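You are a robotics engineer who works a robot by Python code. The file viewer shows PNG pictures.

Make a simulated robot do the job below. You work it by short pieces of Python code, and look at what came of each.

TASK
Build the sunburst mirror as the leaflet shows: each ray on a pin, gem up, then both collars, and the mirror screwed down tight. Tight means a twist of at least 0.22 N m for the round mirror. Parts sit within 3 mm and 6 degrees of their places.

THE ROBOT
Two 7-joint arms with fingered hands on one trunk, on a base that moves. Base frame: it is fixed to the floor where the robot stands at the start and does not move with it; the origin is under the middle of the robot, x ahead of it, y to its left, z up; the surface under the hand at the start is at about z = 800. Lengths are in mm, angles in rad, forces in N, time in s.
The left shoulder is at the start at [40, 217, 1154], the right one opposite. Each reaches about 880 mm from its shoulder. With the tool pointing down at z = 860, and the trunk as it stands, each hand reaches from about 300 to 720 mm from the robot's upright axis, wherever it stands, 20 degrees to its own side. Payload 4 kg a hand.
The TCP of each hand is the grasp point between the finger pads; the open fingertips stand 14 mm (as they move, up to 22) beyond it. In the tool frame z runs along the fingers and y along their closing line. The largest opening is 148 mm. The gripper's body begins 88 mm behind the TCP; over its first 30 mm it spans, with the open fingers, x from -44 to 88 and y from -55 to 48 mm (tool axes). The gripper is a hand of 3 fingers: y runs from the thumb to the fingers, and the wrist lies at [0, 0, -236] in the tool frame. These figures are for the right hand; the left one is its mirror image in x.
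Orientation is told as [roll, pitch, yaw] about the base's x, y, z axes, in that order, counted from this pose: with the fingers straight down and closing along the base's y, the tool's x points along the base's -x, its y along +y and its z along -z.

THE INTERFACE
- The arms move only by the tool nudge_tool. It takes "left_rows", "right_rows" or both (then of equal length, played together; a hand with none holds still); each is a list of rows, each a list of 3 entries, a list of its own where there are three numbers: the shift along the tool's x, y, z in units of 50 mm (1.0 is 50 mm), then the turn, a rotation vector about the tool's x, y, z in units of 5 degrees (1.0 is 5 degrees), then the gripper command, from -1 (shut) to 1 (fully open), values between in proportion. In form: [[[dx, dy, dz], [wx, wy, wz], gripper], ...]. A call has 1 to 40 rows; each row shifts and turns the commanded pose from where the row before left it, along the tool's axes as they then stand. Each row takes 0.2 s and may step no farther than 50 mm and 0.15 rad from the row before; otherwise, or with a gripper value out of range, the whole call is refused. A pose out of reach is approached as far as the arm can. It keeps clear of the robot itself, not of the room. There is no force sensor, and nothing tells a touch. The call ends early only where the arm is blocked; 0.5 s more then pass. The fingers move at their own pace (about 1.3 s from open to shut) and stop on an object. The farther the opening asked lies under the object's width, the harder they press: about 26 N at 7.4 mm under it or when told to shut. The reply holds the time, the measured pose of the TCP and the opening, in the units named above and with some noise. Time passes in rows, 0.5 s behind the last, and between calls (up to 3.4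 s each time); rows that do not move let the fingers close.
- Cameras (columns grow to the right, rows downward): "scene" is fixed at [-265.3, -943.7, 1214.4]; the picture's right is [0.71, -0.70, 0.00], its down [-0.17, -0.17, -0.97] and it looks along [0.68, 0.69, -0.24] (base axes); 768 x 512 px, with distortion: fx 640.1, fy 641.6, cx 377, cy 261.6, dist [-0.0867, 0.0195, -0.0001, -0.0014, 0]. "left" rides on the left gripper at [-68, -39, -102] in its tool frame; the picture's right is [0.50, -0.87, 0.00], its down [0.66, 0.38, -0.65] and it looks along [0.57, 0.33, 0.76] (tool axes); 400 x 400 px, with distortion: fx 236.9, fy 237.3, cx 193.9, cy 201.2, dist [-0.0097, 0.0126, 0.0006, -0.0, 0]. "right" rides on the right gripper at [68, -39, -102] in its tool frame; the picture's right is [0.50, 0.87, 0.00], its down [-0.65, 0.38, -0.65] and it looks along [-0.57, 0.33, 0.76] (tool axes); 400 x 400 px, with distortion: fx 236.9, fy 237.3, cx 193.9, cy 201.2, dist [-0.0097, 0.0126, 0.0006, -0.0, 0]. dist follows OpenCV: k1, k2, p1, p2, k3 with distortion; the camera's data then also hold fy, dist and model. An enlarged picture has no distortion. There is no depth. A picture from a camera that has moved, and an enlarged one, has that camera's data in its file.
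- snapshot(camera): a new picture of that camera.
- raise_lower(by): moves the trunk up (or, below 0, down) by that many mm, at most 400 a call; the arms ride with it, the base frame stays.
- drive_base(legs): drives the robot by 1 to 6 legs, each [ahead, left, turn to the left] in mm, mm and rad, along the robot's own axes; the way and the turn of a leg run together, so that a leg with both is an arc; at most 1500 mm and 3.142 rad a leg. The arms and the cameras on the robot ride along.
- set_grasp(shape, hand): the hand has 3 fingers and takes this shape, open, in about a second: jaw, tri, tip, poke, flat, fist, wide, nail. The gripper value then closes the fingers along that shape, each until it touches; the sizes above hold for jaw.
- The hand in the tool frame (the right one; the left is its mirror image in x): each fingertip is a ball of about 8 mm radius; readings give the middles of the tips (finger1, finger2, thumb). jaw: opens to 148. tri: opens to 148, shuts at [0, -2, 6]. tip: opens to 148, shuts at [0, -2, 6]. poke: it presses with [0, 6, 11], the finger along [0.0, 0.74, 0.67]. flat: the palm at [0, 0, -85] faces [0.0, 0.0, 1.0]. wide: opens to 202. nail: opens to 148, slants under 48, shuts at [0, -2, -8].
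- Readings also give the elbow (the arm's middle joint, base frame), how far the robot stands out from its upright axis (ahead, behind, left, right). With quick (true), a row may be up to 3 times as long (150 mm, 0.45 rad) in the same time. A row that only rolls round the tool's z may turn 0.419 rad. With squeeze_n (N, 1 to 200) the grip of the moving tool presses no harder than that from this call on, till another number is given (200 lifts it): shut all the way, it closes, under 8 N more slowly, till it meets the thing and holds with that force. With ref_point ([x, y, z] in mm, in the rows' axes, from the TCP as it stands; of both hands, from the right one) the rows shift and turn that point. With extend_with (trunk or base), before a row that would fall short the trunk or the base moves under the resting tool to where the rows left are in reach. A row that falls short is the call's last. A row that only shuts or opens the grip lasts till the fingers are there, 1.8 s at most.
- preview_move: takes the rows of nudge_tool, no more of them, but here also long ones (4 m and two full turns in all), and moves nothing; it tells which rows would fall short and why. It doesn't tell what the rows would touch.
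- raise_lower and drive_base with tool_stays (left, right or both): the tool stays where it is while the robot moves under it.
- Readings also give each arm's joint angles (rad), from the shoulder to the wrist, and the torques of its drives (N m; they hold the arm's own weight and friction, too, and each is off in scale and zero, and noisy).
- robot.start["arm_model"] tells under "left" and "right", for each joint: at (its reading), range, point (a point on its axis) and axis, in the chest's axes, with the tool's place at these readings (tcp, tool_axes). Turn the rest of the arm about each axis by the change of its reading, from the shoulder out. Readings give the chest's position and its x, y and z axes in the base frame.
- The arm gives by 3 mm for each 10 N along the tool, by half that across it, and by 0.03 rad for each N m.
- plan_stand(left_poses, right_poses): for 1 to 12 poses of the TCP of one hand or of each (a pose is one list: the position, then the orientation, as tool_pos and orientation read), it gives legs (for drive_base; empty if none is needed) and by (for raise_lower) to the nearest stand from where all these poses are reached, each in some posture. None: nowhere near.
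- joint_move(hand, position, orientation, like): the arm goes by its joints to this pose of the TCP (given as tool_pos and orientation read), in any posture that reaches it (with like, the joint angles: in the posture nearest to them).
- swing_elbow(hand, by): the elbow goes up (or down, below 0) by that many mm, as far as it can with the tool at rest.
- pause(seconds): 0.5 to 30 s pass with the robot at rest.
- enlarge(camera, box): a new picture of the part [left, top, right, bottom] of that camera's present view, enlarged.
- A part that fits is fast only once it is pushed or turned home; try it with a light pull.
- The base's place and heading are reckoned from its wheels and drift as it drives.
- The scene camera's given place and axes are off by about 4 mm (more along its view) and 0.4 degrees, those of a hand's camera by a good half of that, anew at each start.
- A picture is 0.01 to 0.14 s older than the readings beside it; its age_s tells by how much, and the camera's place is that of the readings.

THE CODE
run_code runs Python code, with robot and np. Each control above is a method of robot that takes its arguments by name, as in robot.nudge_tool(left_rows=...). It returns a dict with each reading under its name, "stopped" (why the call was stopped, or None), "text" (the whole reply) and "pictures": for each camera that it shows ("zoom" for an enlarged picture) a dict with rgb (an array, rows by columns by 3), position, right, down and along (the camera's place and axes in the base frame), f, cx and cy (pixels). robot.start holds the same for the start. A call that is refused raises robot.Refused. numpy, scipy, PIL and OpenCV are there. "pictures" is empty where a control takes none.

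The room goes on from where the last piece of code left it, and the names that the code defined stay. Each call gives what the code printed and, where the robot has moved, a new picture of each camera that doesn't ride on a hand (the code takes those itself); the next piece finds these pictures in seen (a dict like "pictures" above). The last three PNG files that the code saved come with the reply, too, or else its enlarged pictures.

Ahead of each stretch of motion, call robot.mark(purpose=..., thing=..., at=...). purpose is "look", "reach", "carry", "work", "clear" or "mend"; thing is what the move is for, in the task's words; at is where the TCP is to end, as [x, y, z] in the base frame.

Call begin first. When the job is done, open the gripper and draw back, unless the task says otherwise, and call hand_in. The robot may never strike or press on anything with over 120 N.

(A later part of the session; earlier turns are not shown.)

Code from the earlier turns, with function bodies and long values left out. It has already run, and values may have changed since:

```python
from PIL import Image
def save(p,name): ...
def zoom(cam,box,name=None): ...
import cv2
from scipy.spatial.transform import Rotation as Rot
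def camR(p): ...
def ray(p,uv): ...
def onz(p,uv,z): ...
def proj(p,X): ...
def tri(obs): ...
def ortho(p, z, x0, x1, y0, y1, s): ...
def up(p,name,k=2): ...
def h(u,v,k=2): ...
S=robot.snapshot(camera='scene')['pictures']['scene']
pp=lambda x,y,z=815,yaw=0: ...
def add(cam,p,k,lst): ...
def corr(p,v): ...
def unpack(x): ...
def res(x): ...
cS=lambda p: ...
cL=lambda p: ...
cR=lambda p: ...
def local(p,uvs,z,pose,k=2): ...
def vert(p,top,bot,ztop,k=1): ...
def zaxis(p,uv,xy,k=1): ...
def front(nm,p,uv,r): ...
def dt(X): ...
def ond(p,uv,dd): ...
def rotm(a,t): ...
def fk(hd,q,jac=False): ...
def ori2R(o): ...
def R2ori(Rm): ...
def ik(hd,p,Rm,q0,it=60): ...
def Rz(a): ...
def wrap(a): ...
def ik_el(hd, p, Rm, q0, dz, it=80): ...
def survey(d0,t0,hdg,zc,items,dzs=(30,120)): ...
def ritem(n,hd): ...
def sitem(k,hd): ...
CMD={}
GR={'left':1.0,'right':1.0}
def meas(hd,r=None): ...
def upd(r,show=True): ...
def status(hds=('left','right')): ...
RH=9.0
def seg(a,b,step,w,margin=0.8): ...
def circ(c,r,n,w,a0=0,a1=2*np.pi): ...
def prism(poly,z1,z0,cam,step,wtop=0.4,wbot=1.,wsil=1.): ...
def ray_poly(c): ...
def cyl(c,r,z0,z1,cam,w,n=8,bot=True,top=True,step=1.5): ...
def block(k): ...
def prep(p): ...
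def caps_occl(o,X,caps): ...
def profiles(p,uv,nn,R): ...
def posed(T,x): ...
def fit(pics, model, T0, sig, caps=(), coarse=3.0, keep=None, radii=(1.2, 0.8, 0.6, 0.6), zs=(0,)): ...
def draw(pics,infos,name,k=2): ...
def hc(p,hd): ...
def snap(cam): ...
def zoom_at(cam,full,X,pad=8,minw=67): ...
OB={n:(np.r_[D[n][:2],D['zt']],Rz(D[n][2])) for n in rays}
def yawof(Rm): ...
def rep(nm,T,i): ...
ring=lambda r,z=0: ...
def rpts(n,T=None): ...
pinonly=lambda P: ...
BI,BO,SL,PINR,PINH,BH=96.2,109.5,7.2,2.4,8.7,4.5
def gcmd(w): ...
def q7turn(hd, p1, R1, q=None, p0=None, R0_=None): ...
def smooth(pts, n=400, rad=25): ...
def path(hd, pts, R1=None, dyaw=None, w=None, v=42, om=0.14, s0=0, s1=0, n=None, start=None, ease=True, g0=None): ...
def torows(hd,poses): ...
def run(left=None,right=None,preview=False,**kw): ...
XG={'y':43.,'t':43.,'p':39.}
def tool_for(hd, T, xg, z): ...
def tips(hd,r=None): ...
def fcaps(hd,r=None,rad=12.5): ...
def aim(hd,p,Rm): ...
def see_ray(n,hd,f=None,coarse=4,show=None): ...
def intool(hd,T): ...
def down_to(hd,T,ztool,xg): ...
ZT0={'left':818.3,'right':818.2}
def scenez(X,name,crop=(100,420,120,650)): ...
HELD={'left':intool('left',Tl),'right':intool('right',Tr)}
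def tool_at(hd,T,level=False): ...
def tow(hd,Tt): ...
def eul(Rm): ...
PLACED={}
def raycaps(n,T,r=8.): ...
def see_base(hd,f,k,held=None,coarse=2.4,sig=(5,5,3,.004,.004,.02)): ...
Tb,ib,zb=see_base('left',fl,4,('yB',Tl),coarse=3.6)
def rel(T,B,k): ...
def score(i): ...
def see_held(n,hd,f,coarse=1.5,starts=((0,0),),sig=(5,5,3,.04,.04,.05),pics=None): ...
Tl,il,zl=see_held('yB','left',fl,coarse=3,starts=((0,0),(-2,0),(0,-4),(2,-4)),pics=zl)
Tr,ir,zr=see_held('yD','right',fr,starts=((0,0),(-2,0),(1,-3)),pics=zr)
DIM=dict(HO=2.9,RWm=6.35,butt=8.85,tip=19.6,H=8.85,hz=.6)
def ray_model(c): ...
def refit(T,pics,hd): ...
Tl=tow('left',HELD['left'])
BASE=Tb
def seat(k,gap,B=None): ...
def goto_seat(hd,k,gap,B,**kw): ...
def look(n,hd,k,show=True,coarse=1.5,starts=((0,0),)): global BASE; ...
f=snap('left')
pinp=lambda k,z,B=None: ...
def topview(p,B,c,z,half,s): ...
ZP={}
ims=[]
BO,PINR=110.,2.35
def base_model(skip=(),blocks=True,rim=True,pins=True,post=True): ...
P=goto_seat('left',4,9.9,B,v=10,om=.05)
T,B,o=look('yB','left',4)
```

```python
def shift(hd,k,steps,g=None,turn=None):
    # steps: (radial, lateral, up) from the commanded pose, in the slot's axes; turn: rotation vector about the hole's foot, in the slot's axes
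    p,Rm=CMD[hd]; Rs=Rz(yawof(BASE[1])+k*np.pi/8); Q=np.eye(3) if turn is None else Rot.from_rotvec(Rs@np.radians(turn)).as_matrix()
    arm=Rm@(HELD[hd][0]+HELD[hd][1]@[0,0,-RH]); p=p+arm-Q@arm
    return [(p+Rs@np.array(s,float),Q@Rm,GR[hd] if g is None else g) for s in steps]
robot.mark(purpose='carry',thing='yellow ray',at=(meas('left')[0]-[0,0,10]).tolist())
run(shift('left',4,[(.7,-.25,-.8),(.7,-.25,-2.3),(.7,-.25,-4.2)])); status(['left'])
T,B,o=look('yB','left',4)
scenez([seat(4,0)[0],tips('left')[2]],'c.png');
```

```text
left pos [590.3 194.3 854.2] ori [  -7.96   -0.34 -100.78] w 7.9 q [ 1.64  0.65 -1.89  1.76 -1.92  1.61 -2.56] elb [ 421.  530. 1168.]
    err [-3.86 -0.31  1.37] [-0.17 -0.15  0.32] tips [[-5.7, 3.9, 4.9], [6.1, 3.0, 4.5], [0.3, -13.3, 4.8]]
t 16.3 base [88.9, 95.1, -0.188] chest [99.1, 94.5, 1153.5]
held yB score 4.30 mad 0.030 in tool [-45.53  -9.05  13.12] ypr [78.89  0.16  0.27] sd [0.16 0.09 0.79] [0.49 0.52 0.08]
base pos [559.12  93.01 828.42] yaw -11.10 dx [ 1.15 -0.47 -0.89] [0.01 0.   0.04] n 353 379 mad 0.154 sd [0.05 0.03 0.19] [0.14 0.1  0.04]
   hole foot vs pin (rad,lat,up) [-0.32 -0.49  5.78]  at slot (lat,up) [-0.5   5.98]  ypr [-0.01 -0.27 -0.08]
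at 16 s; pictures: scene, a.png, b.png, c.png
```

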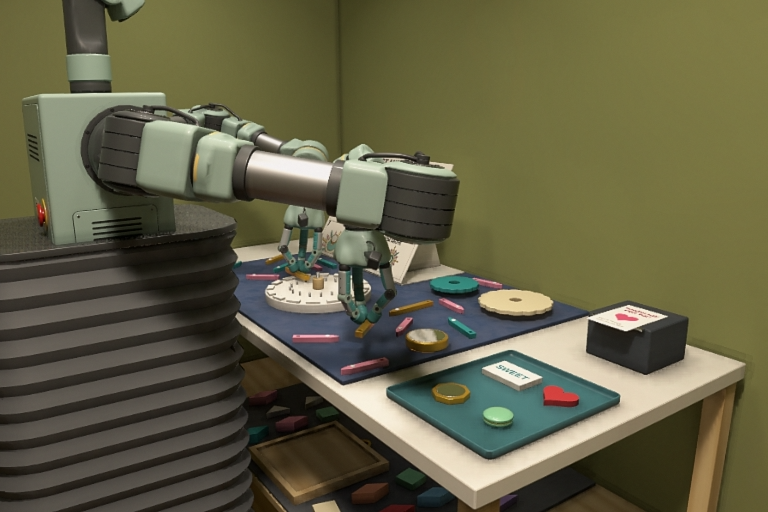

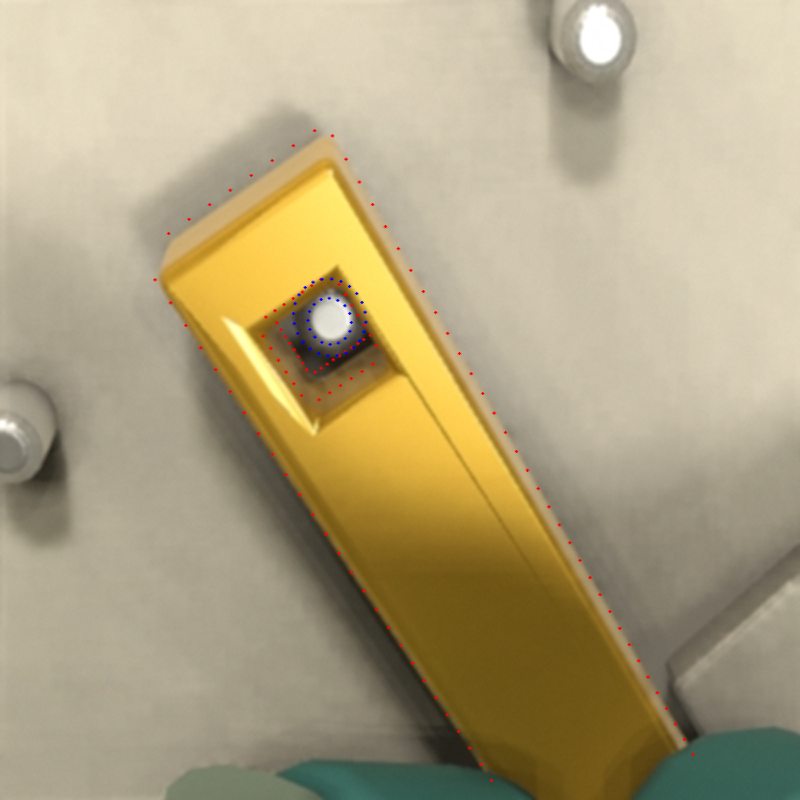

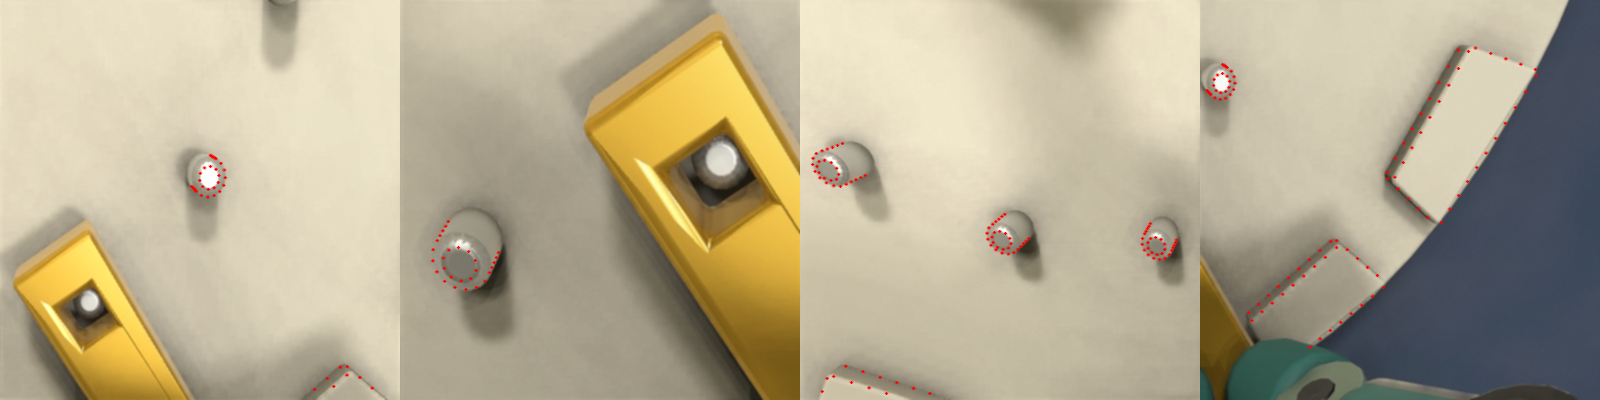

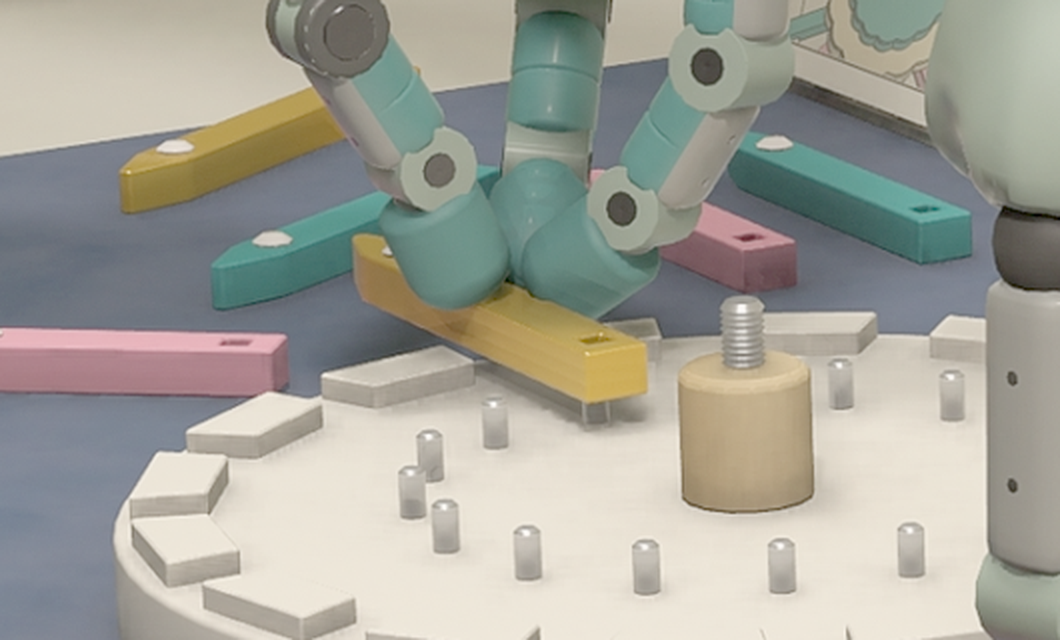

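```python
HC={}
def tocam(f,T): Rc=camR(f); return Rc@(T[0]-f['position']),Rc@T[1]
def fromcam(f,T): Rc=camR(f); return f['position']+Rc.T@T[0],Rc.T@T[1]
_see_held=see_held
def see_held(n,hd,f,**kw):
    if hd in HC: HELD[hd]=intool(hd,fromcam(f,HC[hd]))
    T,i,p=_see_held(n,hd,f,**kw); HC[hd]=tocam(f,T); return T,i,p
run(shift('left',4,[(0,.35,-1.2),(0,.35,-3),(0,.35,-4.6)])); status(['left'])
T,B,o=look('yB','left',4,coarse=2.4)
scenez([seat(4,0)[0],tips('left')[2]],'c.png');
```

```text
left pos [590.6 193.9 850. ] ori [  -7.96   -0.46 -100.78] w 7.9 q [ 1.63  0.65 -1.89  1.75 -1.92  1.6  -2.56] elb [ 423.  528. 1162.]
    err [-3.22 -0.78  1.77] [-0.28 -0.13  0.32] tips [[-5.7, 3.9, 4.9], [6.1, 3.0, 4.5], [0.3, -13.3, 4.8]]
t 17.4 base [88.9, 95.1, -0.188] chest [99.0, 94.6, 1153.5]
held yB score 4.44 mad 0.058 in tool [-45.74 -10.35  12.1 ] ypr [78.76  0.94 -0.98] sd [0.15 0.09 0.76] [0.45 0.51 0.07]
base pos [558.75  92.75 828.81] yaw -11.08 dx [-0.37 -0.25  0.39] [-0.03 -0.    0.02] n 337 367 mad 0.147 sd [0.05 0.03 0.19] [0.15 0.1  0.04]
   hole foot vs pin (rad,lat,up) [-0.67 -0.26  2.5 ]  at slot (lat,up) [-0.38  2.14]  ypr [-0.16  0.48 -1.32]
at 17 s; pictures: scene, a.png, b.png, c.png
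```

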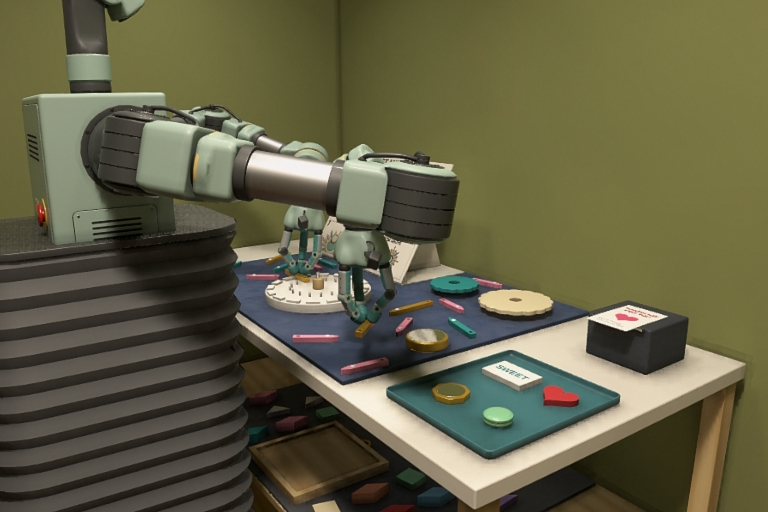

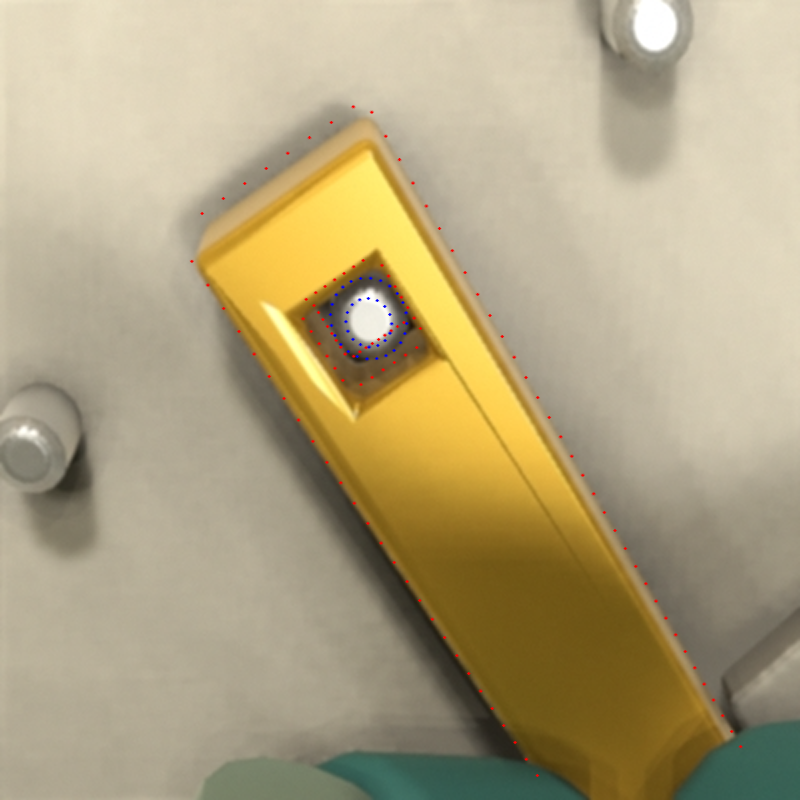

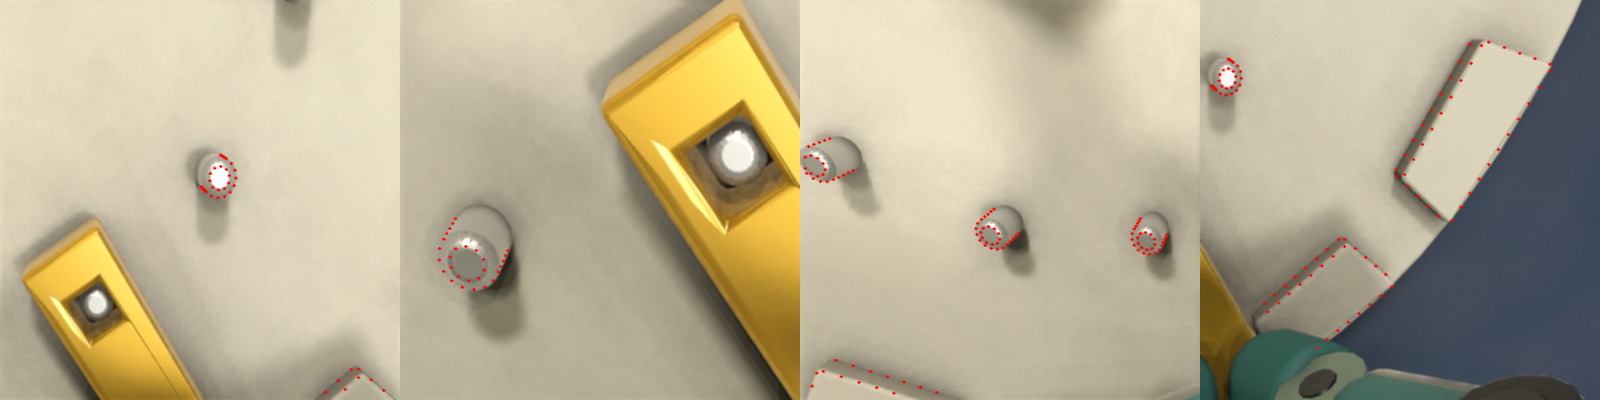

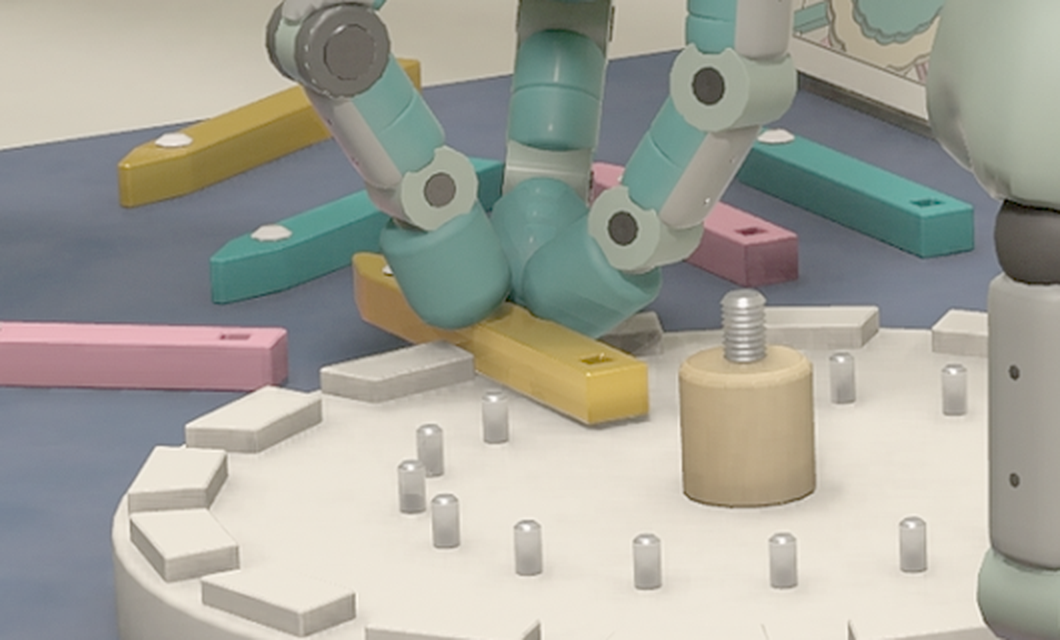

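```python
ims=[]
for hd in('left','right'):
    f=snap(hd); z=zoom_at(hd,f,tips(hd),pad=34); im=cv2.resize(np.asarray(z['rgb']).astype(np.uint8),None,fx=2,fy=2,interpolation=cv2.INTER_CUBIC)
    im=(np.sqrt(im/255.)*255).astype(np.uint8)
    for X in tips(hd):
        o=np.array(z['position']); d=(X-o)/np.linalg.norm(X-o); a=np.cross(d,[0,0,1]); a/=np.linalg.norm(a); b=np.cross(d,a)
        for u in proj(z,[X+8*(a*np.cos(t)+b*np.sin(t)) for t in np.linspace(0,6.28,40)]): cv2.circle(im,(int(u[0]*2+.5),int(u[1]*2+.5)),1,(255,255,0),-1)
    ims.append(im)
Image.fromarray(np.hstack(ims)).save('a.png')
uv=proj(cS(S),tips('right').mean(0)-[0,0,8])[0]; z=cS(zoom('scene',[uv[0]-27,uv[1]-18,uv[0]+27,uv[1]+18])); im=(np.sqrt(np.asarray(z['rgb'])/255.)*255).astype(np.uint8)
for X in tips('right'):
    u=proj(z,X)[0]; cv2.circle(im,(int(u[0]),int(u[1])),int(8*z['f']/((X-z['position'])@camR(z)[2])),(255,255,0),1)
Image.fromarray(im).save('b.png')
```

```text
at 17 s; pictures: a.png, b.png
```

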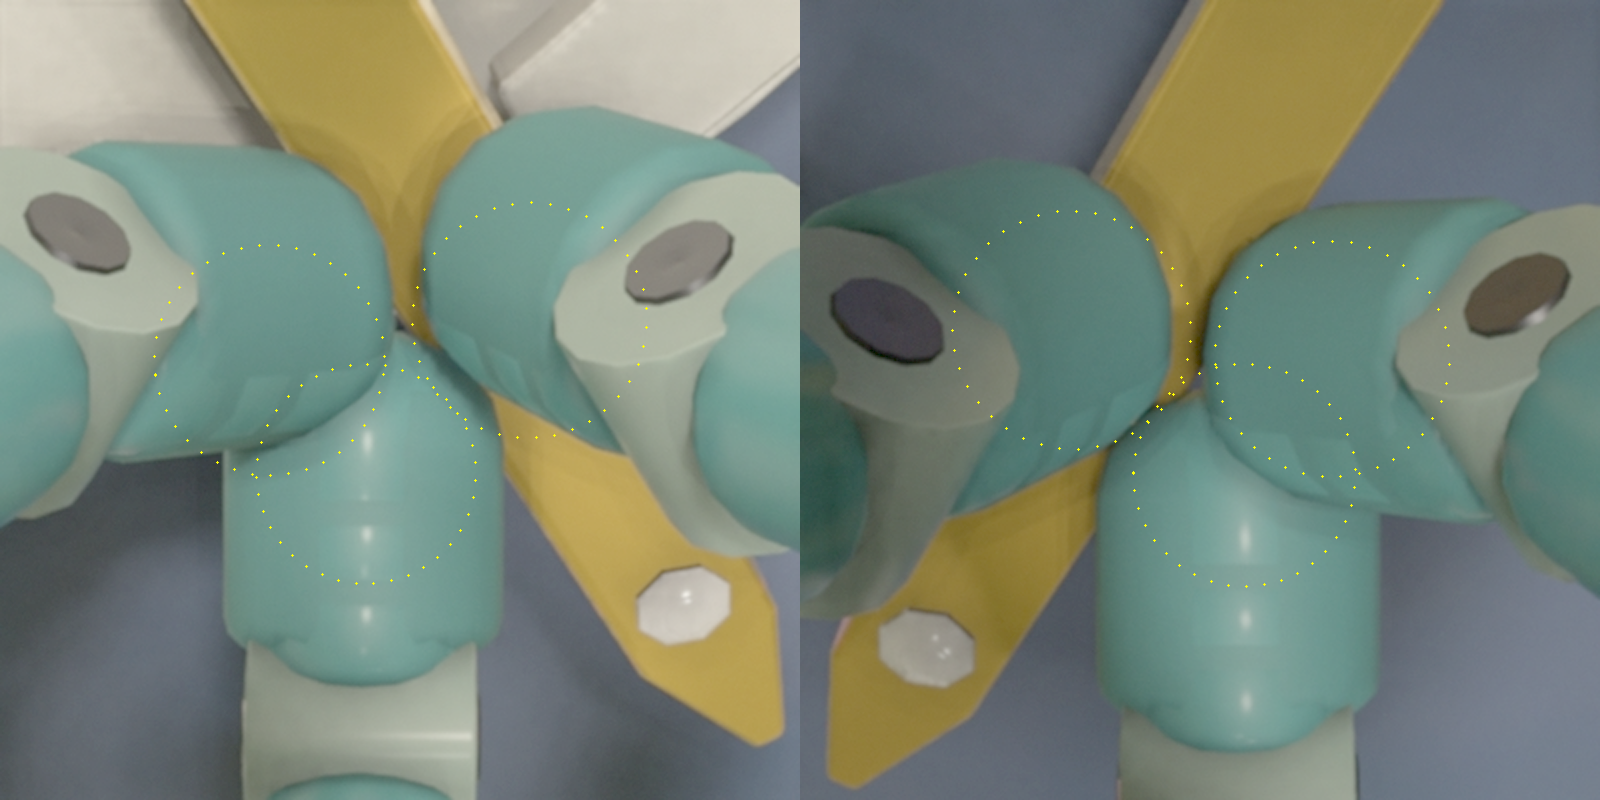

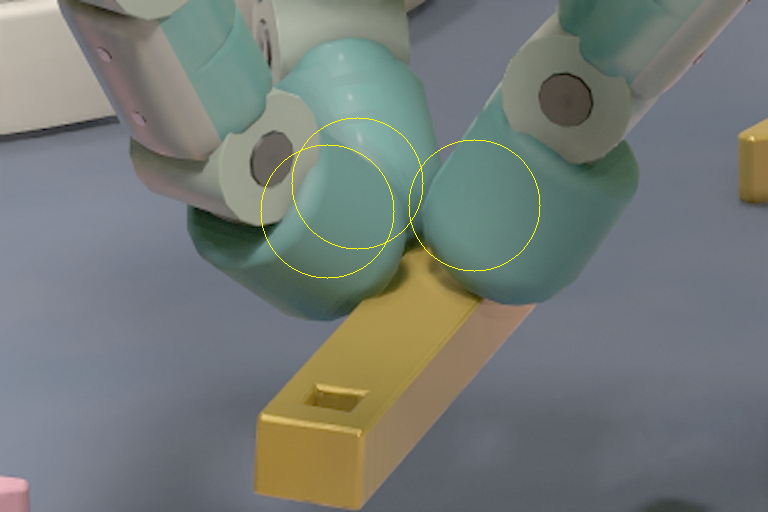

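```python
def release(hd,k,down=1.5,w=22):
    P=shift(hd,k,[(0,0,-down)]); p,Rm,_=P[0]; g=gcmd(w)
    return P+[(p,Rm,g),(p+[0,0,3],Rm,g),(p+[0,0,10],Rm,g)]
def to_pick(hd,n,start=None,g0=None,zc=878,hover=30,via=(),xg=None):
    start=start or CMD[hd]; p,Rm=tool_for(hd,OB[n],xg or XG[n[0]],ZT0[hd]+9+hover); d,q,e=q7turn(hd,p,Rm)
    p=p-(meas(hd)[0]-CMD[hd][0]); d+=wrap(yawof(Rm)-yawof(start[1])-d); print('to',n,'turn %.0f'%np.degrees(d),'q',q,'ik %.1f'%e)
    s=start[0]; return path(hd,[np.r_[s[:2],max(zc,s[2]+1)],*via,np.r_[p[:2],zc],p],Rm,d,w=36,s0=10,s1=8,start=start,g0=g0),p
def to_slot(hd,k,start=None,gap=15,zc=880,via=(),level=False):
    start=start or CMD[hd]; p,Rm=tool_at(hd,seat(k,gap),level); d,q,e=q7turn(hd,p,Rm)
    p=p-(meas(hd)[0]-CMD[hd][0]); d+=wrap(yawof(Rm)-yawof(start[1])-d); print('to slot',k,'turn %.0f'%np.degrees(d),'q',q,'ik %.1f'%e)
    s=start[0]; return path(hd,[np.r_[s[:2],max(zc,s[2]+1)],*via,np.r_[p[:2],zc],p],Rm,d,v=36,s0=10,s1=8,start=start),p
def hold(hd,n): return [(*CMD[hd],GR[hd])]*n
YC=-6.0
robot.mark(purpose='clear',thing='yellow ray',at=(meas('left')[0]+[0,0,10]).tolist())
run(release('left',4)); PLACED[4]='yB'; HC.pop('left',None)
f=snap('left'); up(f,'c.png')
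OB['yA']=(OB['yA'][0]+[-1,-2.5,0],OB['yA'][1])
PL,pl=to_pick('left','yA'); PR,pr=to_slot('right',0)
PR=hold('right',3)+PR
run(PL,PR,preview=True); status()
```

```text
to yA turn 122 q [ 1.7   0.98 -2.01  1.3  -1.85  1.51 -1.18] ik 0.0
to slot 0 turn -41 q [ 1.39 -0.26 -1.38  0.73 -2.61  2.07  1.85] ik 0.0
preview 18 every row is in reach
left fingertips at the last pose, as now bent (base frame): [[714.0, 462.0, 852.0], [683.0, 449.0, 852.0], [708.0, 428.0, 852.0]]
right fingertips at the last pose, as now bent (base frame): [[658.0, 87.0, 857.0], [670.0, 85.0, 857.0], [661.0, 70.0, 859.0]]
left pos [591.1 194.4 856.6] ori [  -7.96   -0.34 -100.67] w 21.6 q [ 1.65  0.65 -1.89  1.76 -1.92  1.61 -2.56] elb [ 419.  525. 1169.]
    err [-2.72 -0.28 -0.13] [-0.17 -0.15  0.43] tips [[-16.5, 10.4, 6.6], [15.9, 9.4, 6.2], [0.0, -19.7, 5.8]]
right pos [ 432.7 -182.8  866.1] ori [-0.06 -0.06 29.68] w 10.1 q [ 1.35  0.86 -1.47  2.23 -2.38  1.96  1.58] elb [ 372. -362. 1102.]
    err [-1.55  0.1   1.25] [ 0.16 -0.17 -0.28] tips [[6.1, 1.6, 4.6], [-5.9, 1.5, 5.0], [-0.8, -14.7, 4.8]]
t 19.3 base [88.9, 95.1, -0.188] chest [99.0, 94.6, 1153.5]
at 19 s; pictures: scene, c.png
```

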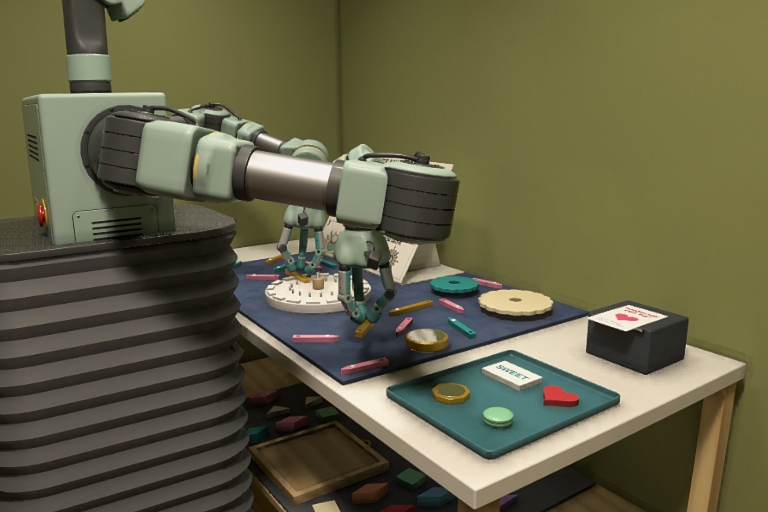

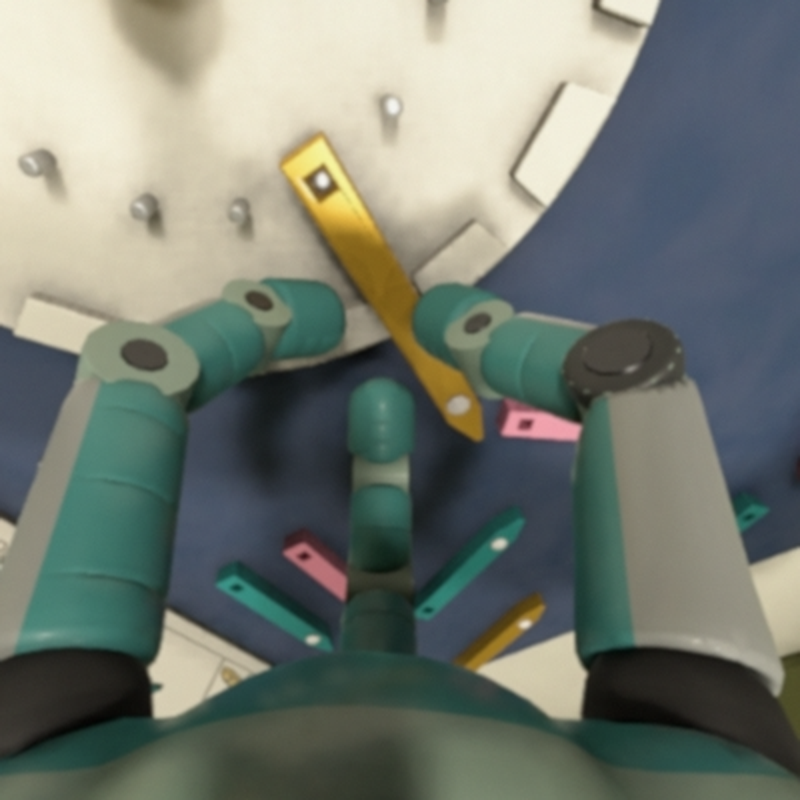

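```python
robot.mark(purpose='carry',thing='yellow ray',at=pr.tolist())
run(PL,PR); status()
T,B,o=look('yD','right',0,coarse=3)
Ta,ia=see_ray('yA','left',coarse=6,show='c.png')
```

```text
left pos [702.9 446.3 857.1] ori [ 0.   -0.34 20.91] w 34.6 q [ 1.57  1.02 -1.76  1.35 -2.03  1.65 -1.19] elb [ 328.  623. 1150.]
    err [-1.59  0.61 -0.33] [ 0.12 -0.32  0.35] tips [[-21.8, 13.1, 6.1], [20.7, 12.8, 5.9], [0.2, -26.5, 6.1]]
right pos [662.2  85.1 863.9] ori [ -5.84  -0.11 -11.69] w 10.1 q [ 1.45 -0.23 -1.53  0.81 -2.42  1.99  1.97] elb [ 462.    5. 1114.]
    err [-2.11  0.77  2.91] [-0.08 -0.1  -0.29] tips [[6.1, 1.6, 4.6], [-5.9, 1.5, 5.0], [-0.8, -14.7, 4.8]]
t 24.1 base [88.9, 95.1, -0.188] chest [100.7, 97.1, 1154.6]
held yD score 4.44 mad 0.047 in tool [ 44.09 -10.66  11.71] ypr [-11.4    0.38  -0.82] sd [0.1  0.09 0.55] [0.53 0.28 0.06]
base pos [560.91  93.93 829.65] yaw -10.90 dx [2.16 1.18 0.84] [ 0.26 -0.12  0.18] n 345 363 mad 0.111 sd [0.03 0.05 0.18] [0.09 0.15 0.03]
   hole foot vs pin (rad,lat,up) [-3.23 -0.89 14.87]  at slot (lat,up) [-1.27 14.8 ]  ypr [-0.5   0.1  -0.63]
yA pos [743.36 453.43 818.9 ] yaw -158.85 dx [-0.78 -1.47  0.6 ] [-0.1  -0.09  0.58] n 234 238 mad 0.071 sd [0.09 0.07 0.31] [0.16 0.15 0.06]
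at 24 s; pictures: scene, a.png, b.png, c.png
```

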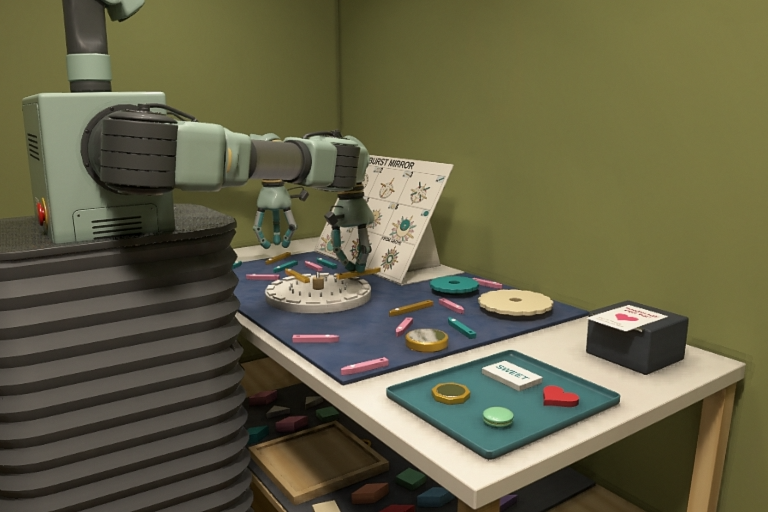

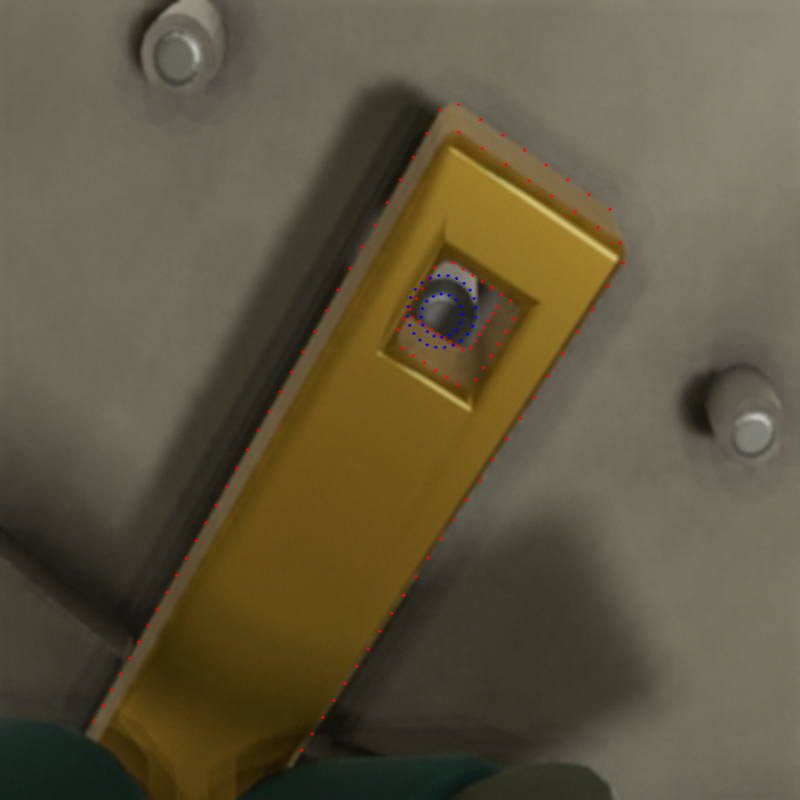

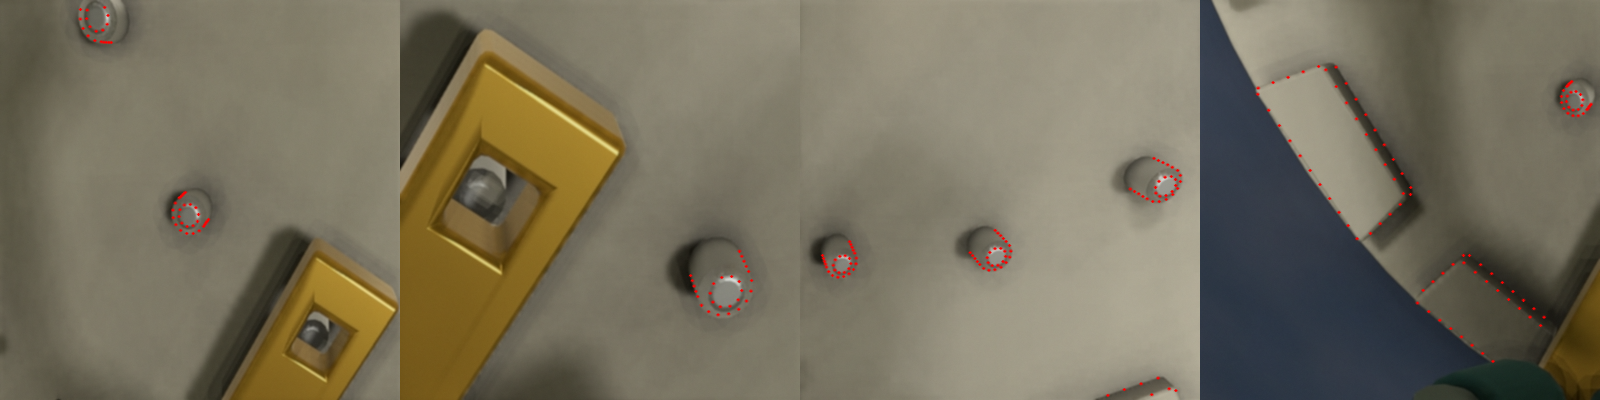

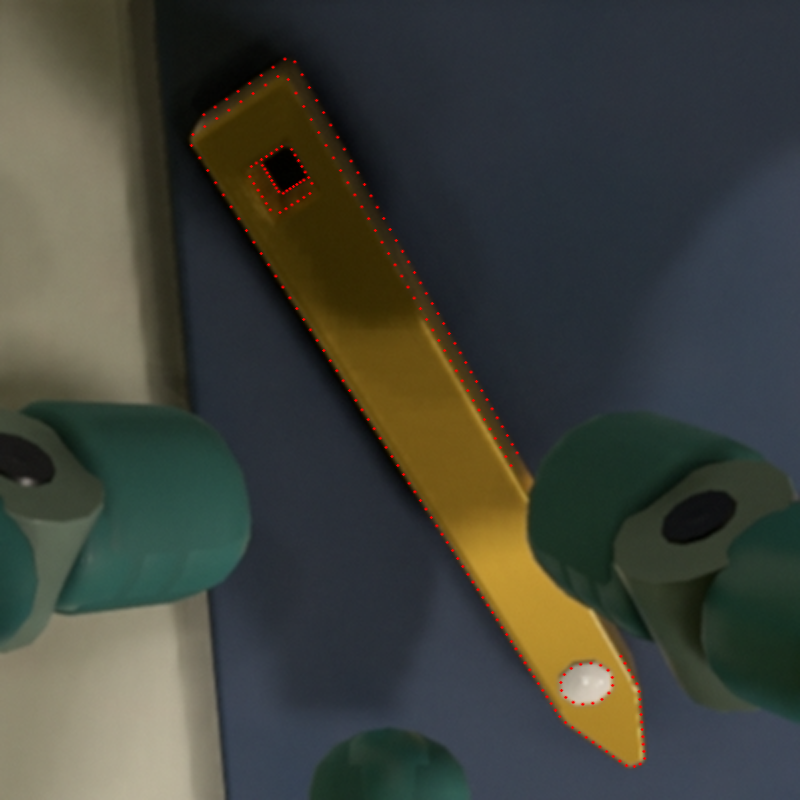

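```python
def descend(hd,n,T,xg=None,zt=9.0):
    OB[n]=T; p,Rm=down_to(hd,T,zt,xg or XG[n[0]]); return path(hd,[p+[0,0,16],p],Rm,v=16,s1=12)
def check_grip(hd,n,show=None):
    T,i=see_ray(n,hd,coarse=3,show=show); f=i['S'][0]['p']; OB[n]=T
    t,Rm=intool(hd,T); print('   in tool',t,'yaw off %.1f'%np.degrees(np.arctan(Rm[1,0]/Rm[0,0]))); return T
PR=goto_seat('right',0,10.3,B,v=3,om=.03); PL=descend('left','yA',Ta); print(len(PR),len(PL))
run(PL,PR); status()
T,B,o=look('yD','right',0,coarse=.6)
Ta=check_grip('left','yA')
```

```text
4 4
left pos [700.4 443.3 830.2] ori [-0.17  0.23 20.91] w 34.6 q [ 1.5   1.01 -1.75  1.33 -2.02  1.58 -1.17] elb [ 328.  623. 1133.]
    err [-2.29  0.41  1.97] [-0.12 -0.17  0.11] tips [[-21.8, 13.1, 6.1], [20.7, 12.8, 5.9], [0.2, -26.5, 6.1]]
right pos [667.1  86.1 858.8] ori [ -5.5   -0.17 -11.17] w 10.1 q [ 1.44 -0.24 -1.52  0.77 -2.42  1.97  1.94] elb [ 461.   14. 1111.]
    err [-0.42  1.32  2.19] [-0.36  0.   -0.27] tips [[6.1, 1.6, 4.6], [-5.9, 1.5, 5.0], [-0.8, -14.7, 4.8]]
t 25.3 base [88.9, 95.1, -0.188] chest [100.8, 97.3, 1154.6]
held yD score 4.87 mad 0.037 in tool [ 43.05 -11.35  11.02] ypr [-10.83   0.65  -0.79] sd [0.1  0.1  0.56] [0.54 0.28 0.07]
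base pos [561.7   93.45 829.67] yaw -11.00 dx [ 0.79 -0.48  0.02] [ 0.1  -0.04 -0.1 ] n 345 364 mad 0.103 sd [0.03 0.05 0.18] [0.08 0.15 0.04]
   hole foot vs pin (rad,lat,up) [ 1.66  0.52 10.39]  at slot (lat,up) [ 0.65 10.09]  ypr [ 0.17  0.4  -0.71]
yA pos [742.37 453.16 819.8 ] yaw -158.93 dx [-0.99 -0.26  1.5 ] [-0.12 -0.06 -0.08] n 274 275 mad 0.076 sd [0.09 0.07 0.28] [0.16 0.14 0.06]
   in tool [-42.77  -5.74  10.25] yaw off -0.2
at 25 s; pictures: scene, a.png, b.png
```

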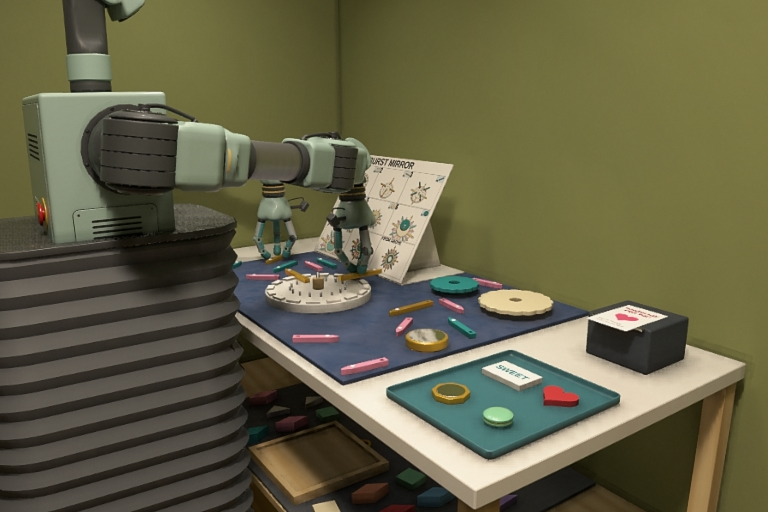

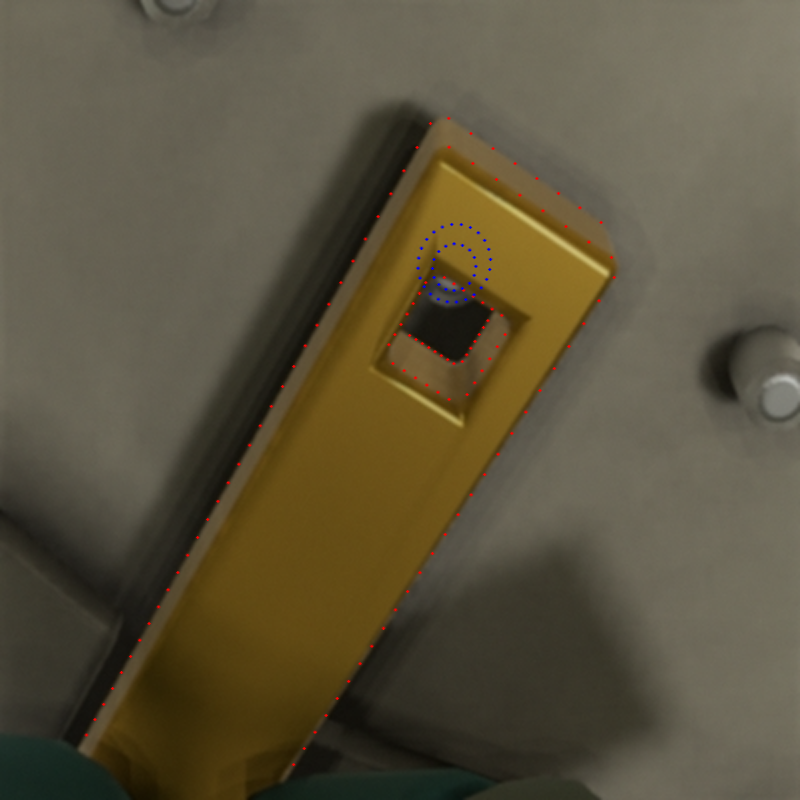

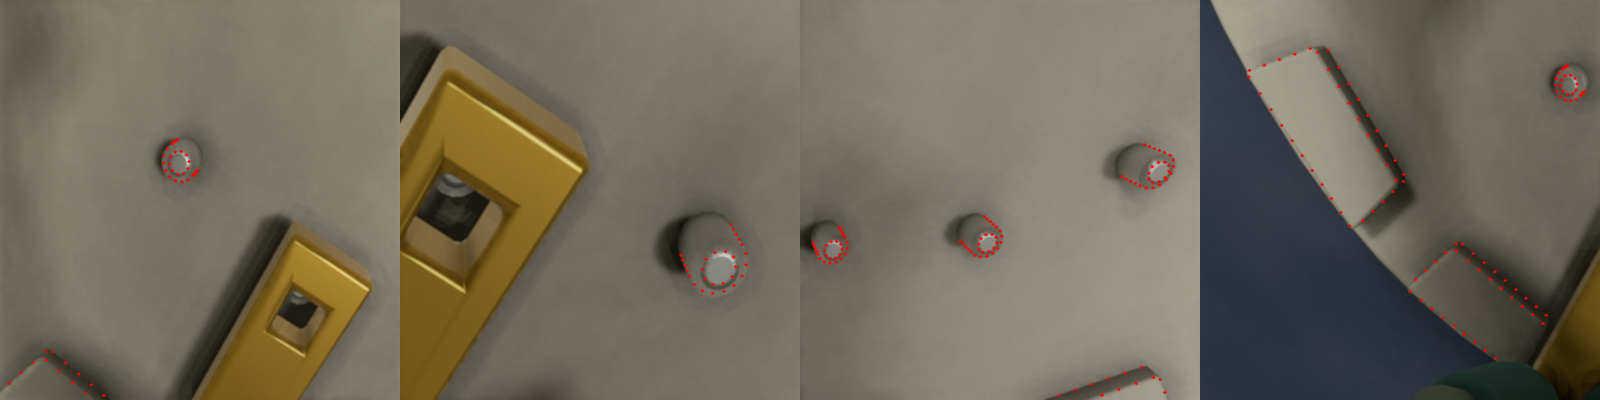

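```python
for _ in range(2):
    upd(robot.pause(seconds=1.0)); status()
    T,B,o=look('yD','right',0,coarse=.6,show=False)
```

```text
left pos [700.7 444.  830.6] ori [-0.29  0.23 20.91] w 34.6 q [ 1.5   1.01 -1.75  1.32 -2.02  1.58 -1.17] elb [ 328.  623. 1133.]
    err [-1.99  1.11  2.37] [-0.22 -0.21  0.11] tips [[-21.8, 13.1, 6.1], [20.7, 12.8, 5.9], [0.2, -26.5, 6.1]]
right pos [667.1  86.1 858.9] ori [ -5.5   -0.29 -11.17] w 10.1 q [ 1.44 -0.24 -1.52  0.77 -2.42  1.96  1.94] elb [ 461.   14. 1111.]
    err [-0.42  1.32  2.29] [-0.38 -0.11 -0.27] tips [[6.1, 1.6, 4.6], [-5.9, 1.5, 5.0], [-0.8, -14.7, 4.8]]
t 26.3 base [88.9, 95.1, -0.188] chest [100.7, 97.1, 1154.6]
held yD score 4.89 mad 0.035 in tool [ 43.02 -11.34  10.99] ypr [-10.85   0.65  -0.83] sd [0.1  0.1  0.56] [0.54 0.28 0.06]
base pos [561.7   93.45 829.67] yaw -11.00 dx [-0. -0.  0.] [0. 0. 0.] n 343 362 mad 0.100 sd [0.03 0.05 0.18] [0.08 0.15 0.04]
   hole foot vs pin (rad,lat,up) [ 1.71  0.54 10.44]  at slot (lat,up) [ 0.65 10.14]  ypr [ 0.15  0.4  -0.75]
left pos [700.7 444.  830.7] ori [-0.29  0.23 20.91] w 34.6 q [ 1.5   1.01 -1.75  1.32 -2.02  1.58 -1.17] elb [ 328.  623. 1133.]
    err [-1.99  1.11  2.47] [-0.22 -0.21  0.11] tips [[-21.8, 13.1, 6.1], [20.7, 12.8, 5.9], [0.2, -26.5, 6.1]]
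right pos [667.1  86.  858.9] ori [ -5.5   -0.29 -11.17] w 10.1 q [ 1.44 -0.24 -1.52  0.77 -2.42  1.96  1.94] elb [ 461.   14. 1111.]
    err [-0.42  1.22  2.29] [-0.38 -0.11 -0.27] tips [[6.1, 1.6, 4.6], [-5.9, 1.5, 5.0], [-0.8, -14.7, 4.8]]
t 27.3 base [88.9, 95.1, -0.188] chest [100.7, 97.2, 1154.6]
held yD score 4.86 mad 0.040 in tool [ 43.01 -11.33  11.01] ypr [-10.88   0.65  -0.79] sd [0.1  0.1  0.55] [0.54 0.28 0.06]
base pos [561.7   93.45 829.67] yaw -11.00 dx [-0. -0.  0.] [0. 0. 0.] n 339 362 mad 0.108 sd [0.03 0.05 0.18] [0.08 0.15 0.04]
   hole foot vs pin (rad,lat,up) [ 1.74  0.45 10.41]  at slot (lat,up) [ 0.54 10.12]  ypr [ 0.12  0.4  -0.71]
at 27 s; pictures: scene, 207_zoom.png, 208_zoom.png, 209_zoom.png
```

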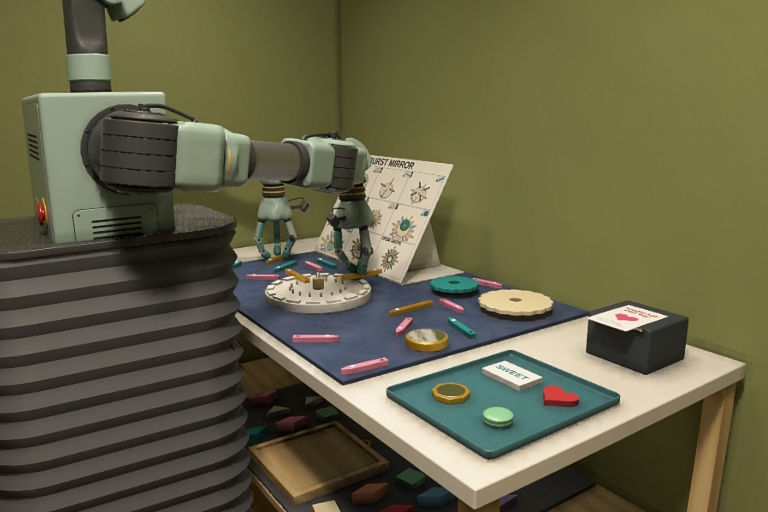

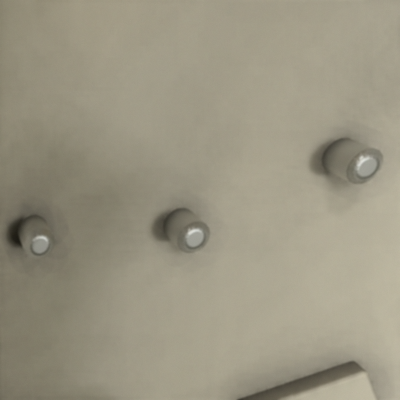

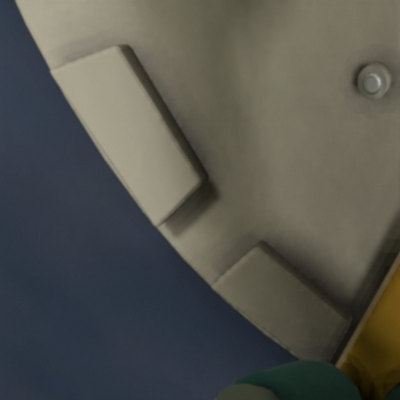

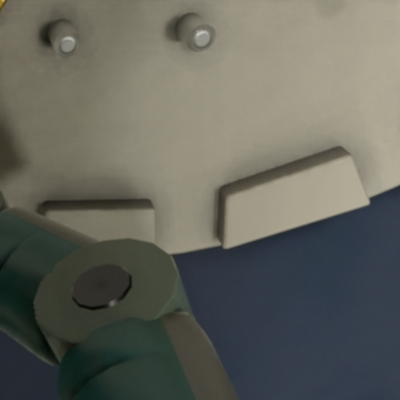

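```python
PR=shift('right',0,[(-1.0,-.3,-.2),(-1.7,-.5,-.5),(-1.7,-.5,-.5)])
c=CMD['left']; PL=[(c[0]+[0,0,-1.2],c[1],GR['left'])]*2+[(c[0]+[0,0,-1.2],c[1],-1)]
run(PL,PR); status()
T,B,o=look('yD','right',0,coarse=.6)
Ta=check_grip('left','yA',show='c.png')
```

```text
left pos [699.2 443.9 829.4] ori [-0.29  0.11 20.91] w 9.2 q [ 1.5   1.01 -1.75  1.33 -2.02  1.58 -1.17] elb [ 331.  625. 1133.]
    err [-3.49  1.01  2.37] [-0.18 -0.32  0.11] tips [[-6.4, 5.3, 6.8], [7.9, 5.0, 6.9], [-0.5, -17.6, 6.8]]
right pos [665.3  85.3 857.4] ori [ -5.5   -0.29 -11.17] w 10.2 q [ 1.44 -0.24 -1.52  0.78 -2.42  1.96  1.95] elb [ 459.   13. 1112.]
    err [-0.46  0.69  1.29] [-0.38 -0.11 -0.27] tips [[6.1, 1.6, 4.6], [-5.9, 1.5, 5.0], [-0.8, -14.7, 4.8]]
t 29.2 base [88.9, 95.1, -0.188] chest [100.4, 97.1, 1154.6]
held yD score 4.83 mad 0.043 in tool [ 43.96 -10.07  10.95] ypr [-10.64   0.73  -0.58] sd [0.1  0.1  0.55] [0.53 0.28 0.06]
base pos [560.84  93.85 829.34] yaw -10.91 dx [-0.86  0.39 -0.33] [-0.   -0.09  0.09] n 338 360 mad 0.104 sd [0.03 0.05 0.18] [0.08 0.15 0.04]
   hole foot vs pin (rad,lat,up) [0.09 0.4  9.08]  at slot (lat,up) [0.61 8.66]  ypr [ 0.27  0.57 -0.52]
yA pos [744.3  452.74 818.97] yaw -159.46 dx [ 1.93 -0.43  0.67] [-0.08 -0.12 -0.53] n 198 200 mad 0.075 sd [0.09 0.07 0.29] [0.16 0.15 0.07]
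   in tool [-45.31  -7.79  10.38] yaw off 0.4
at 29 s; pictures: scene, a.png, b.png, c.png
```

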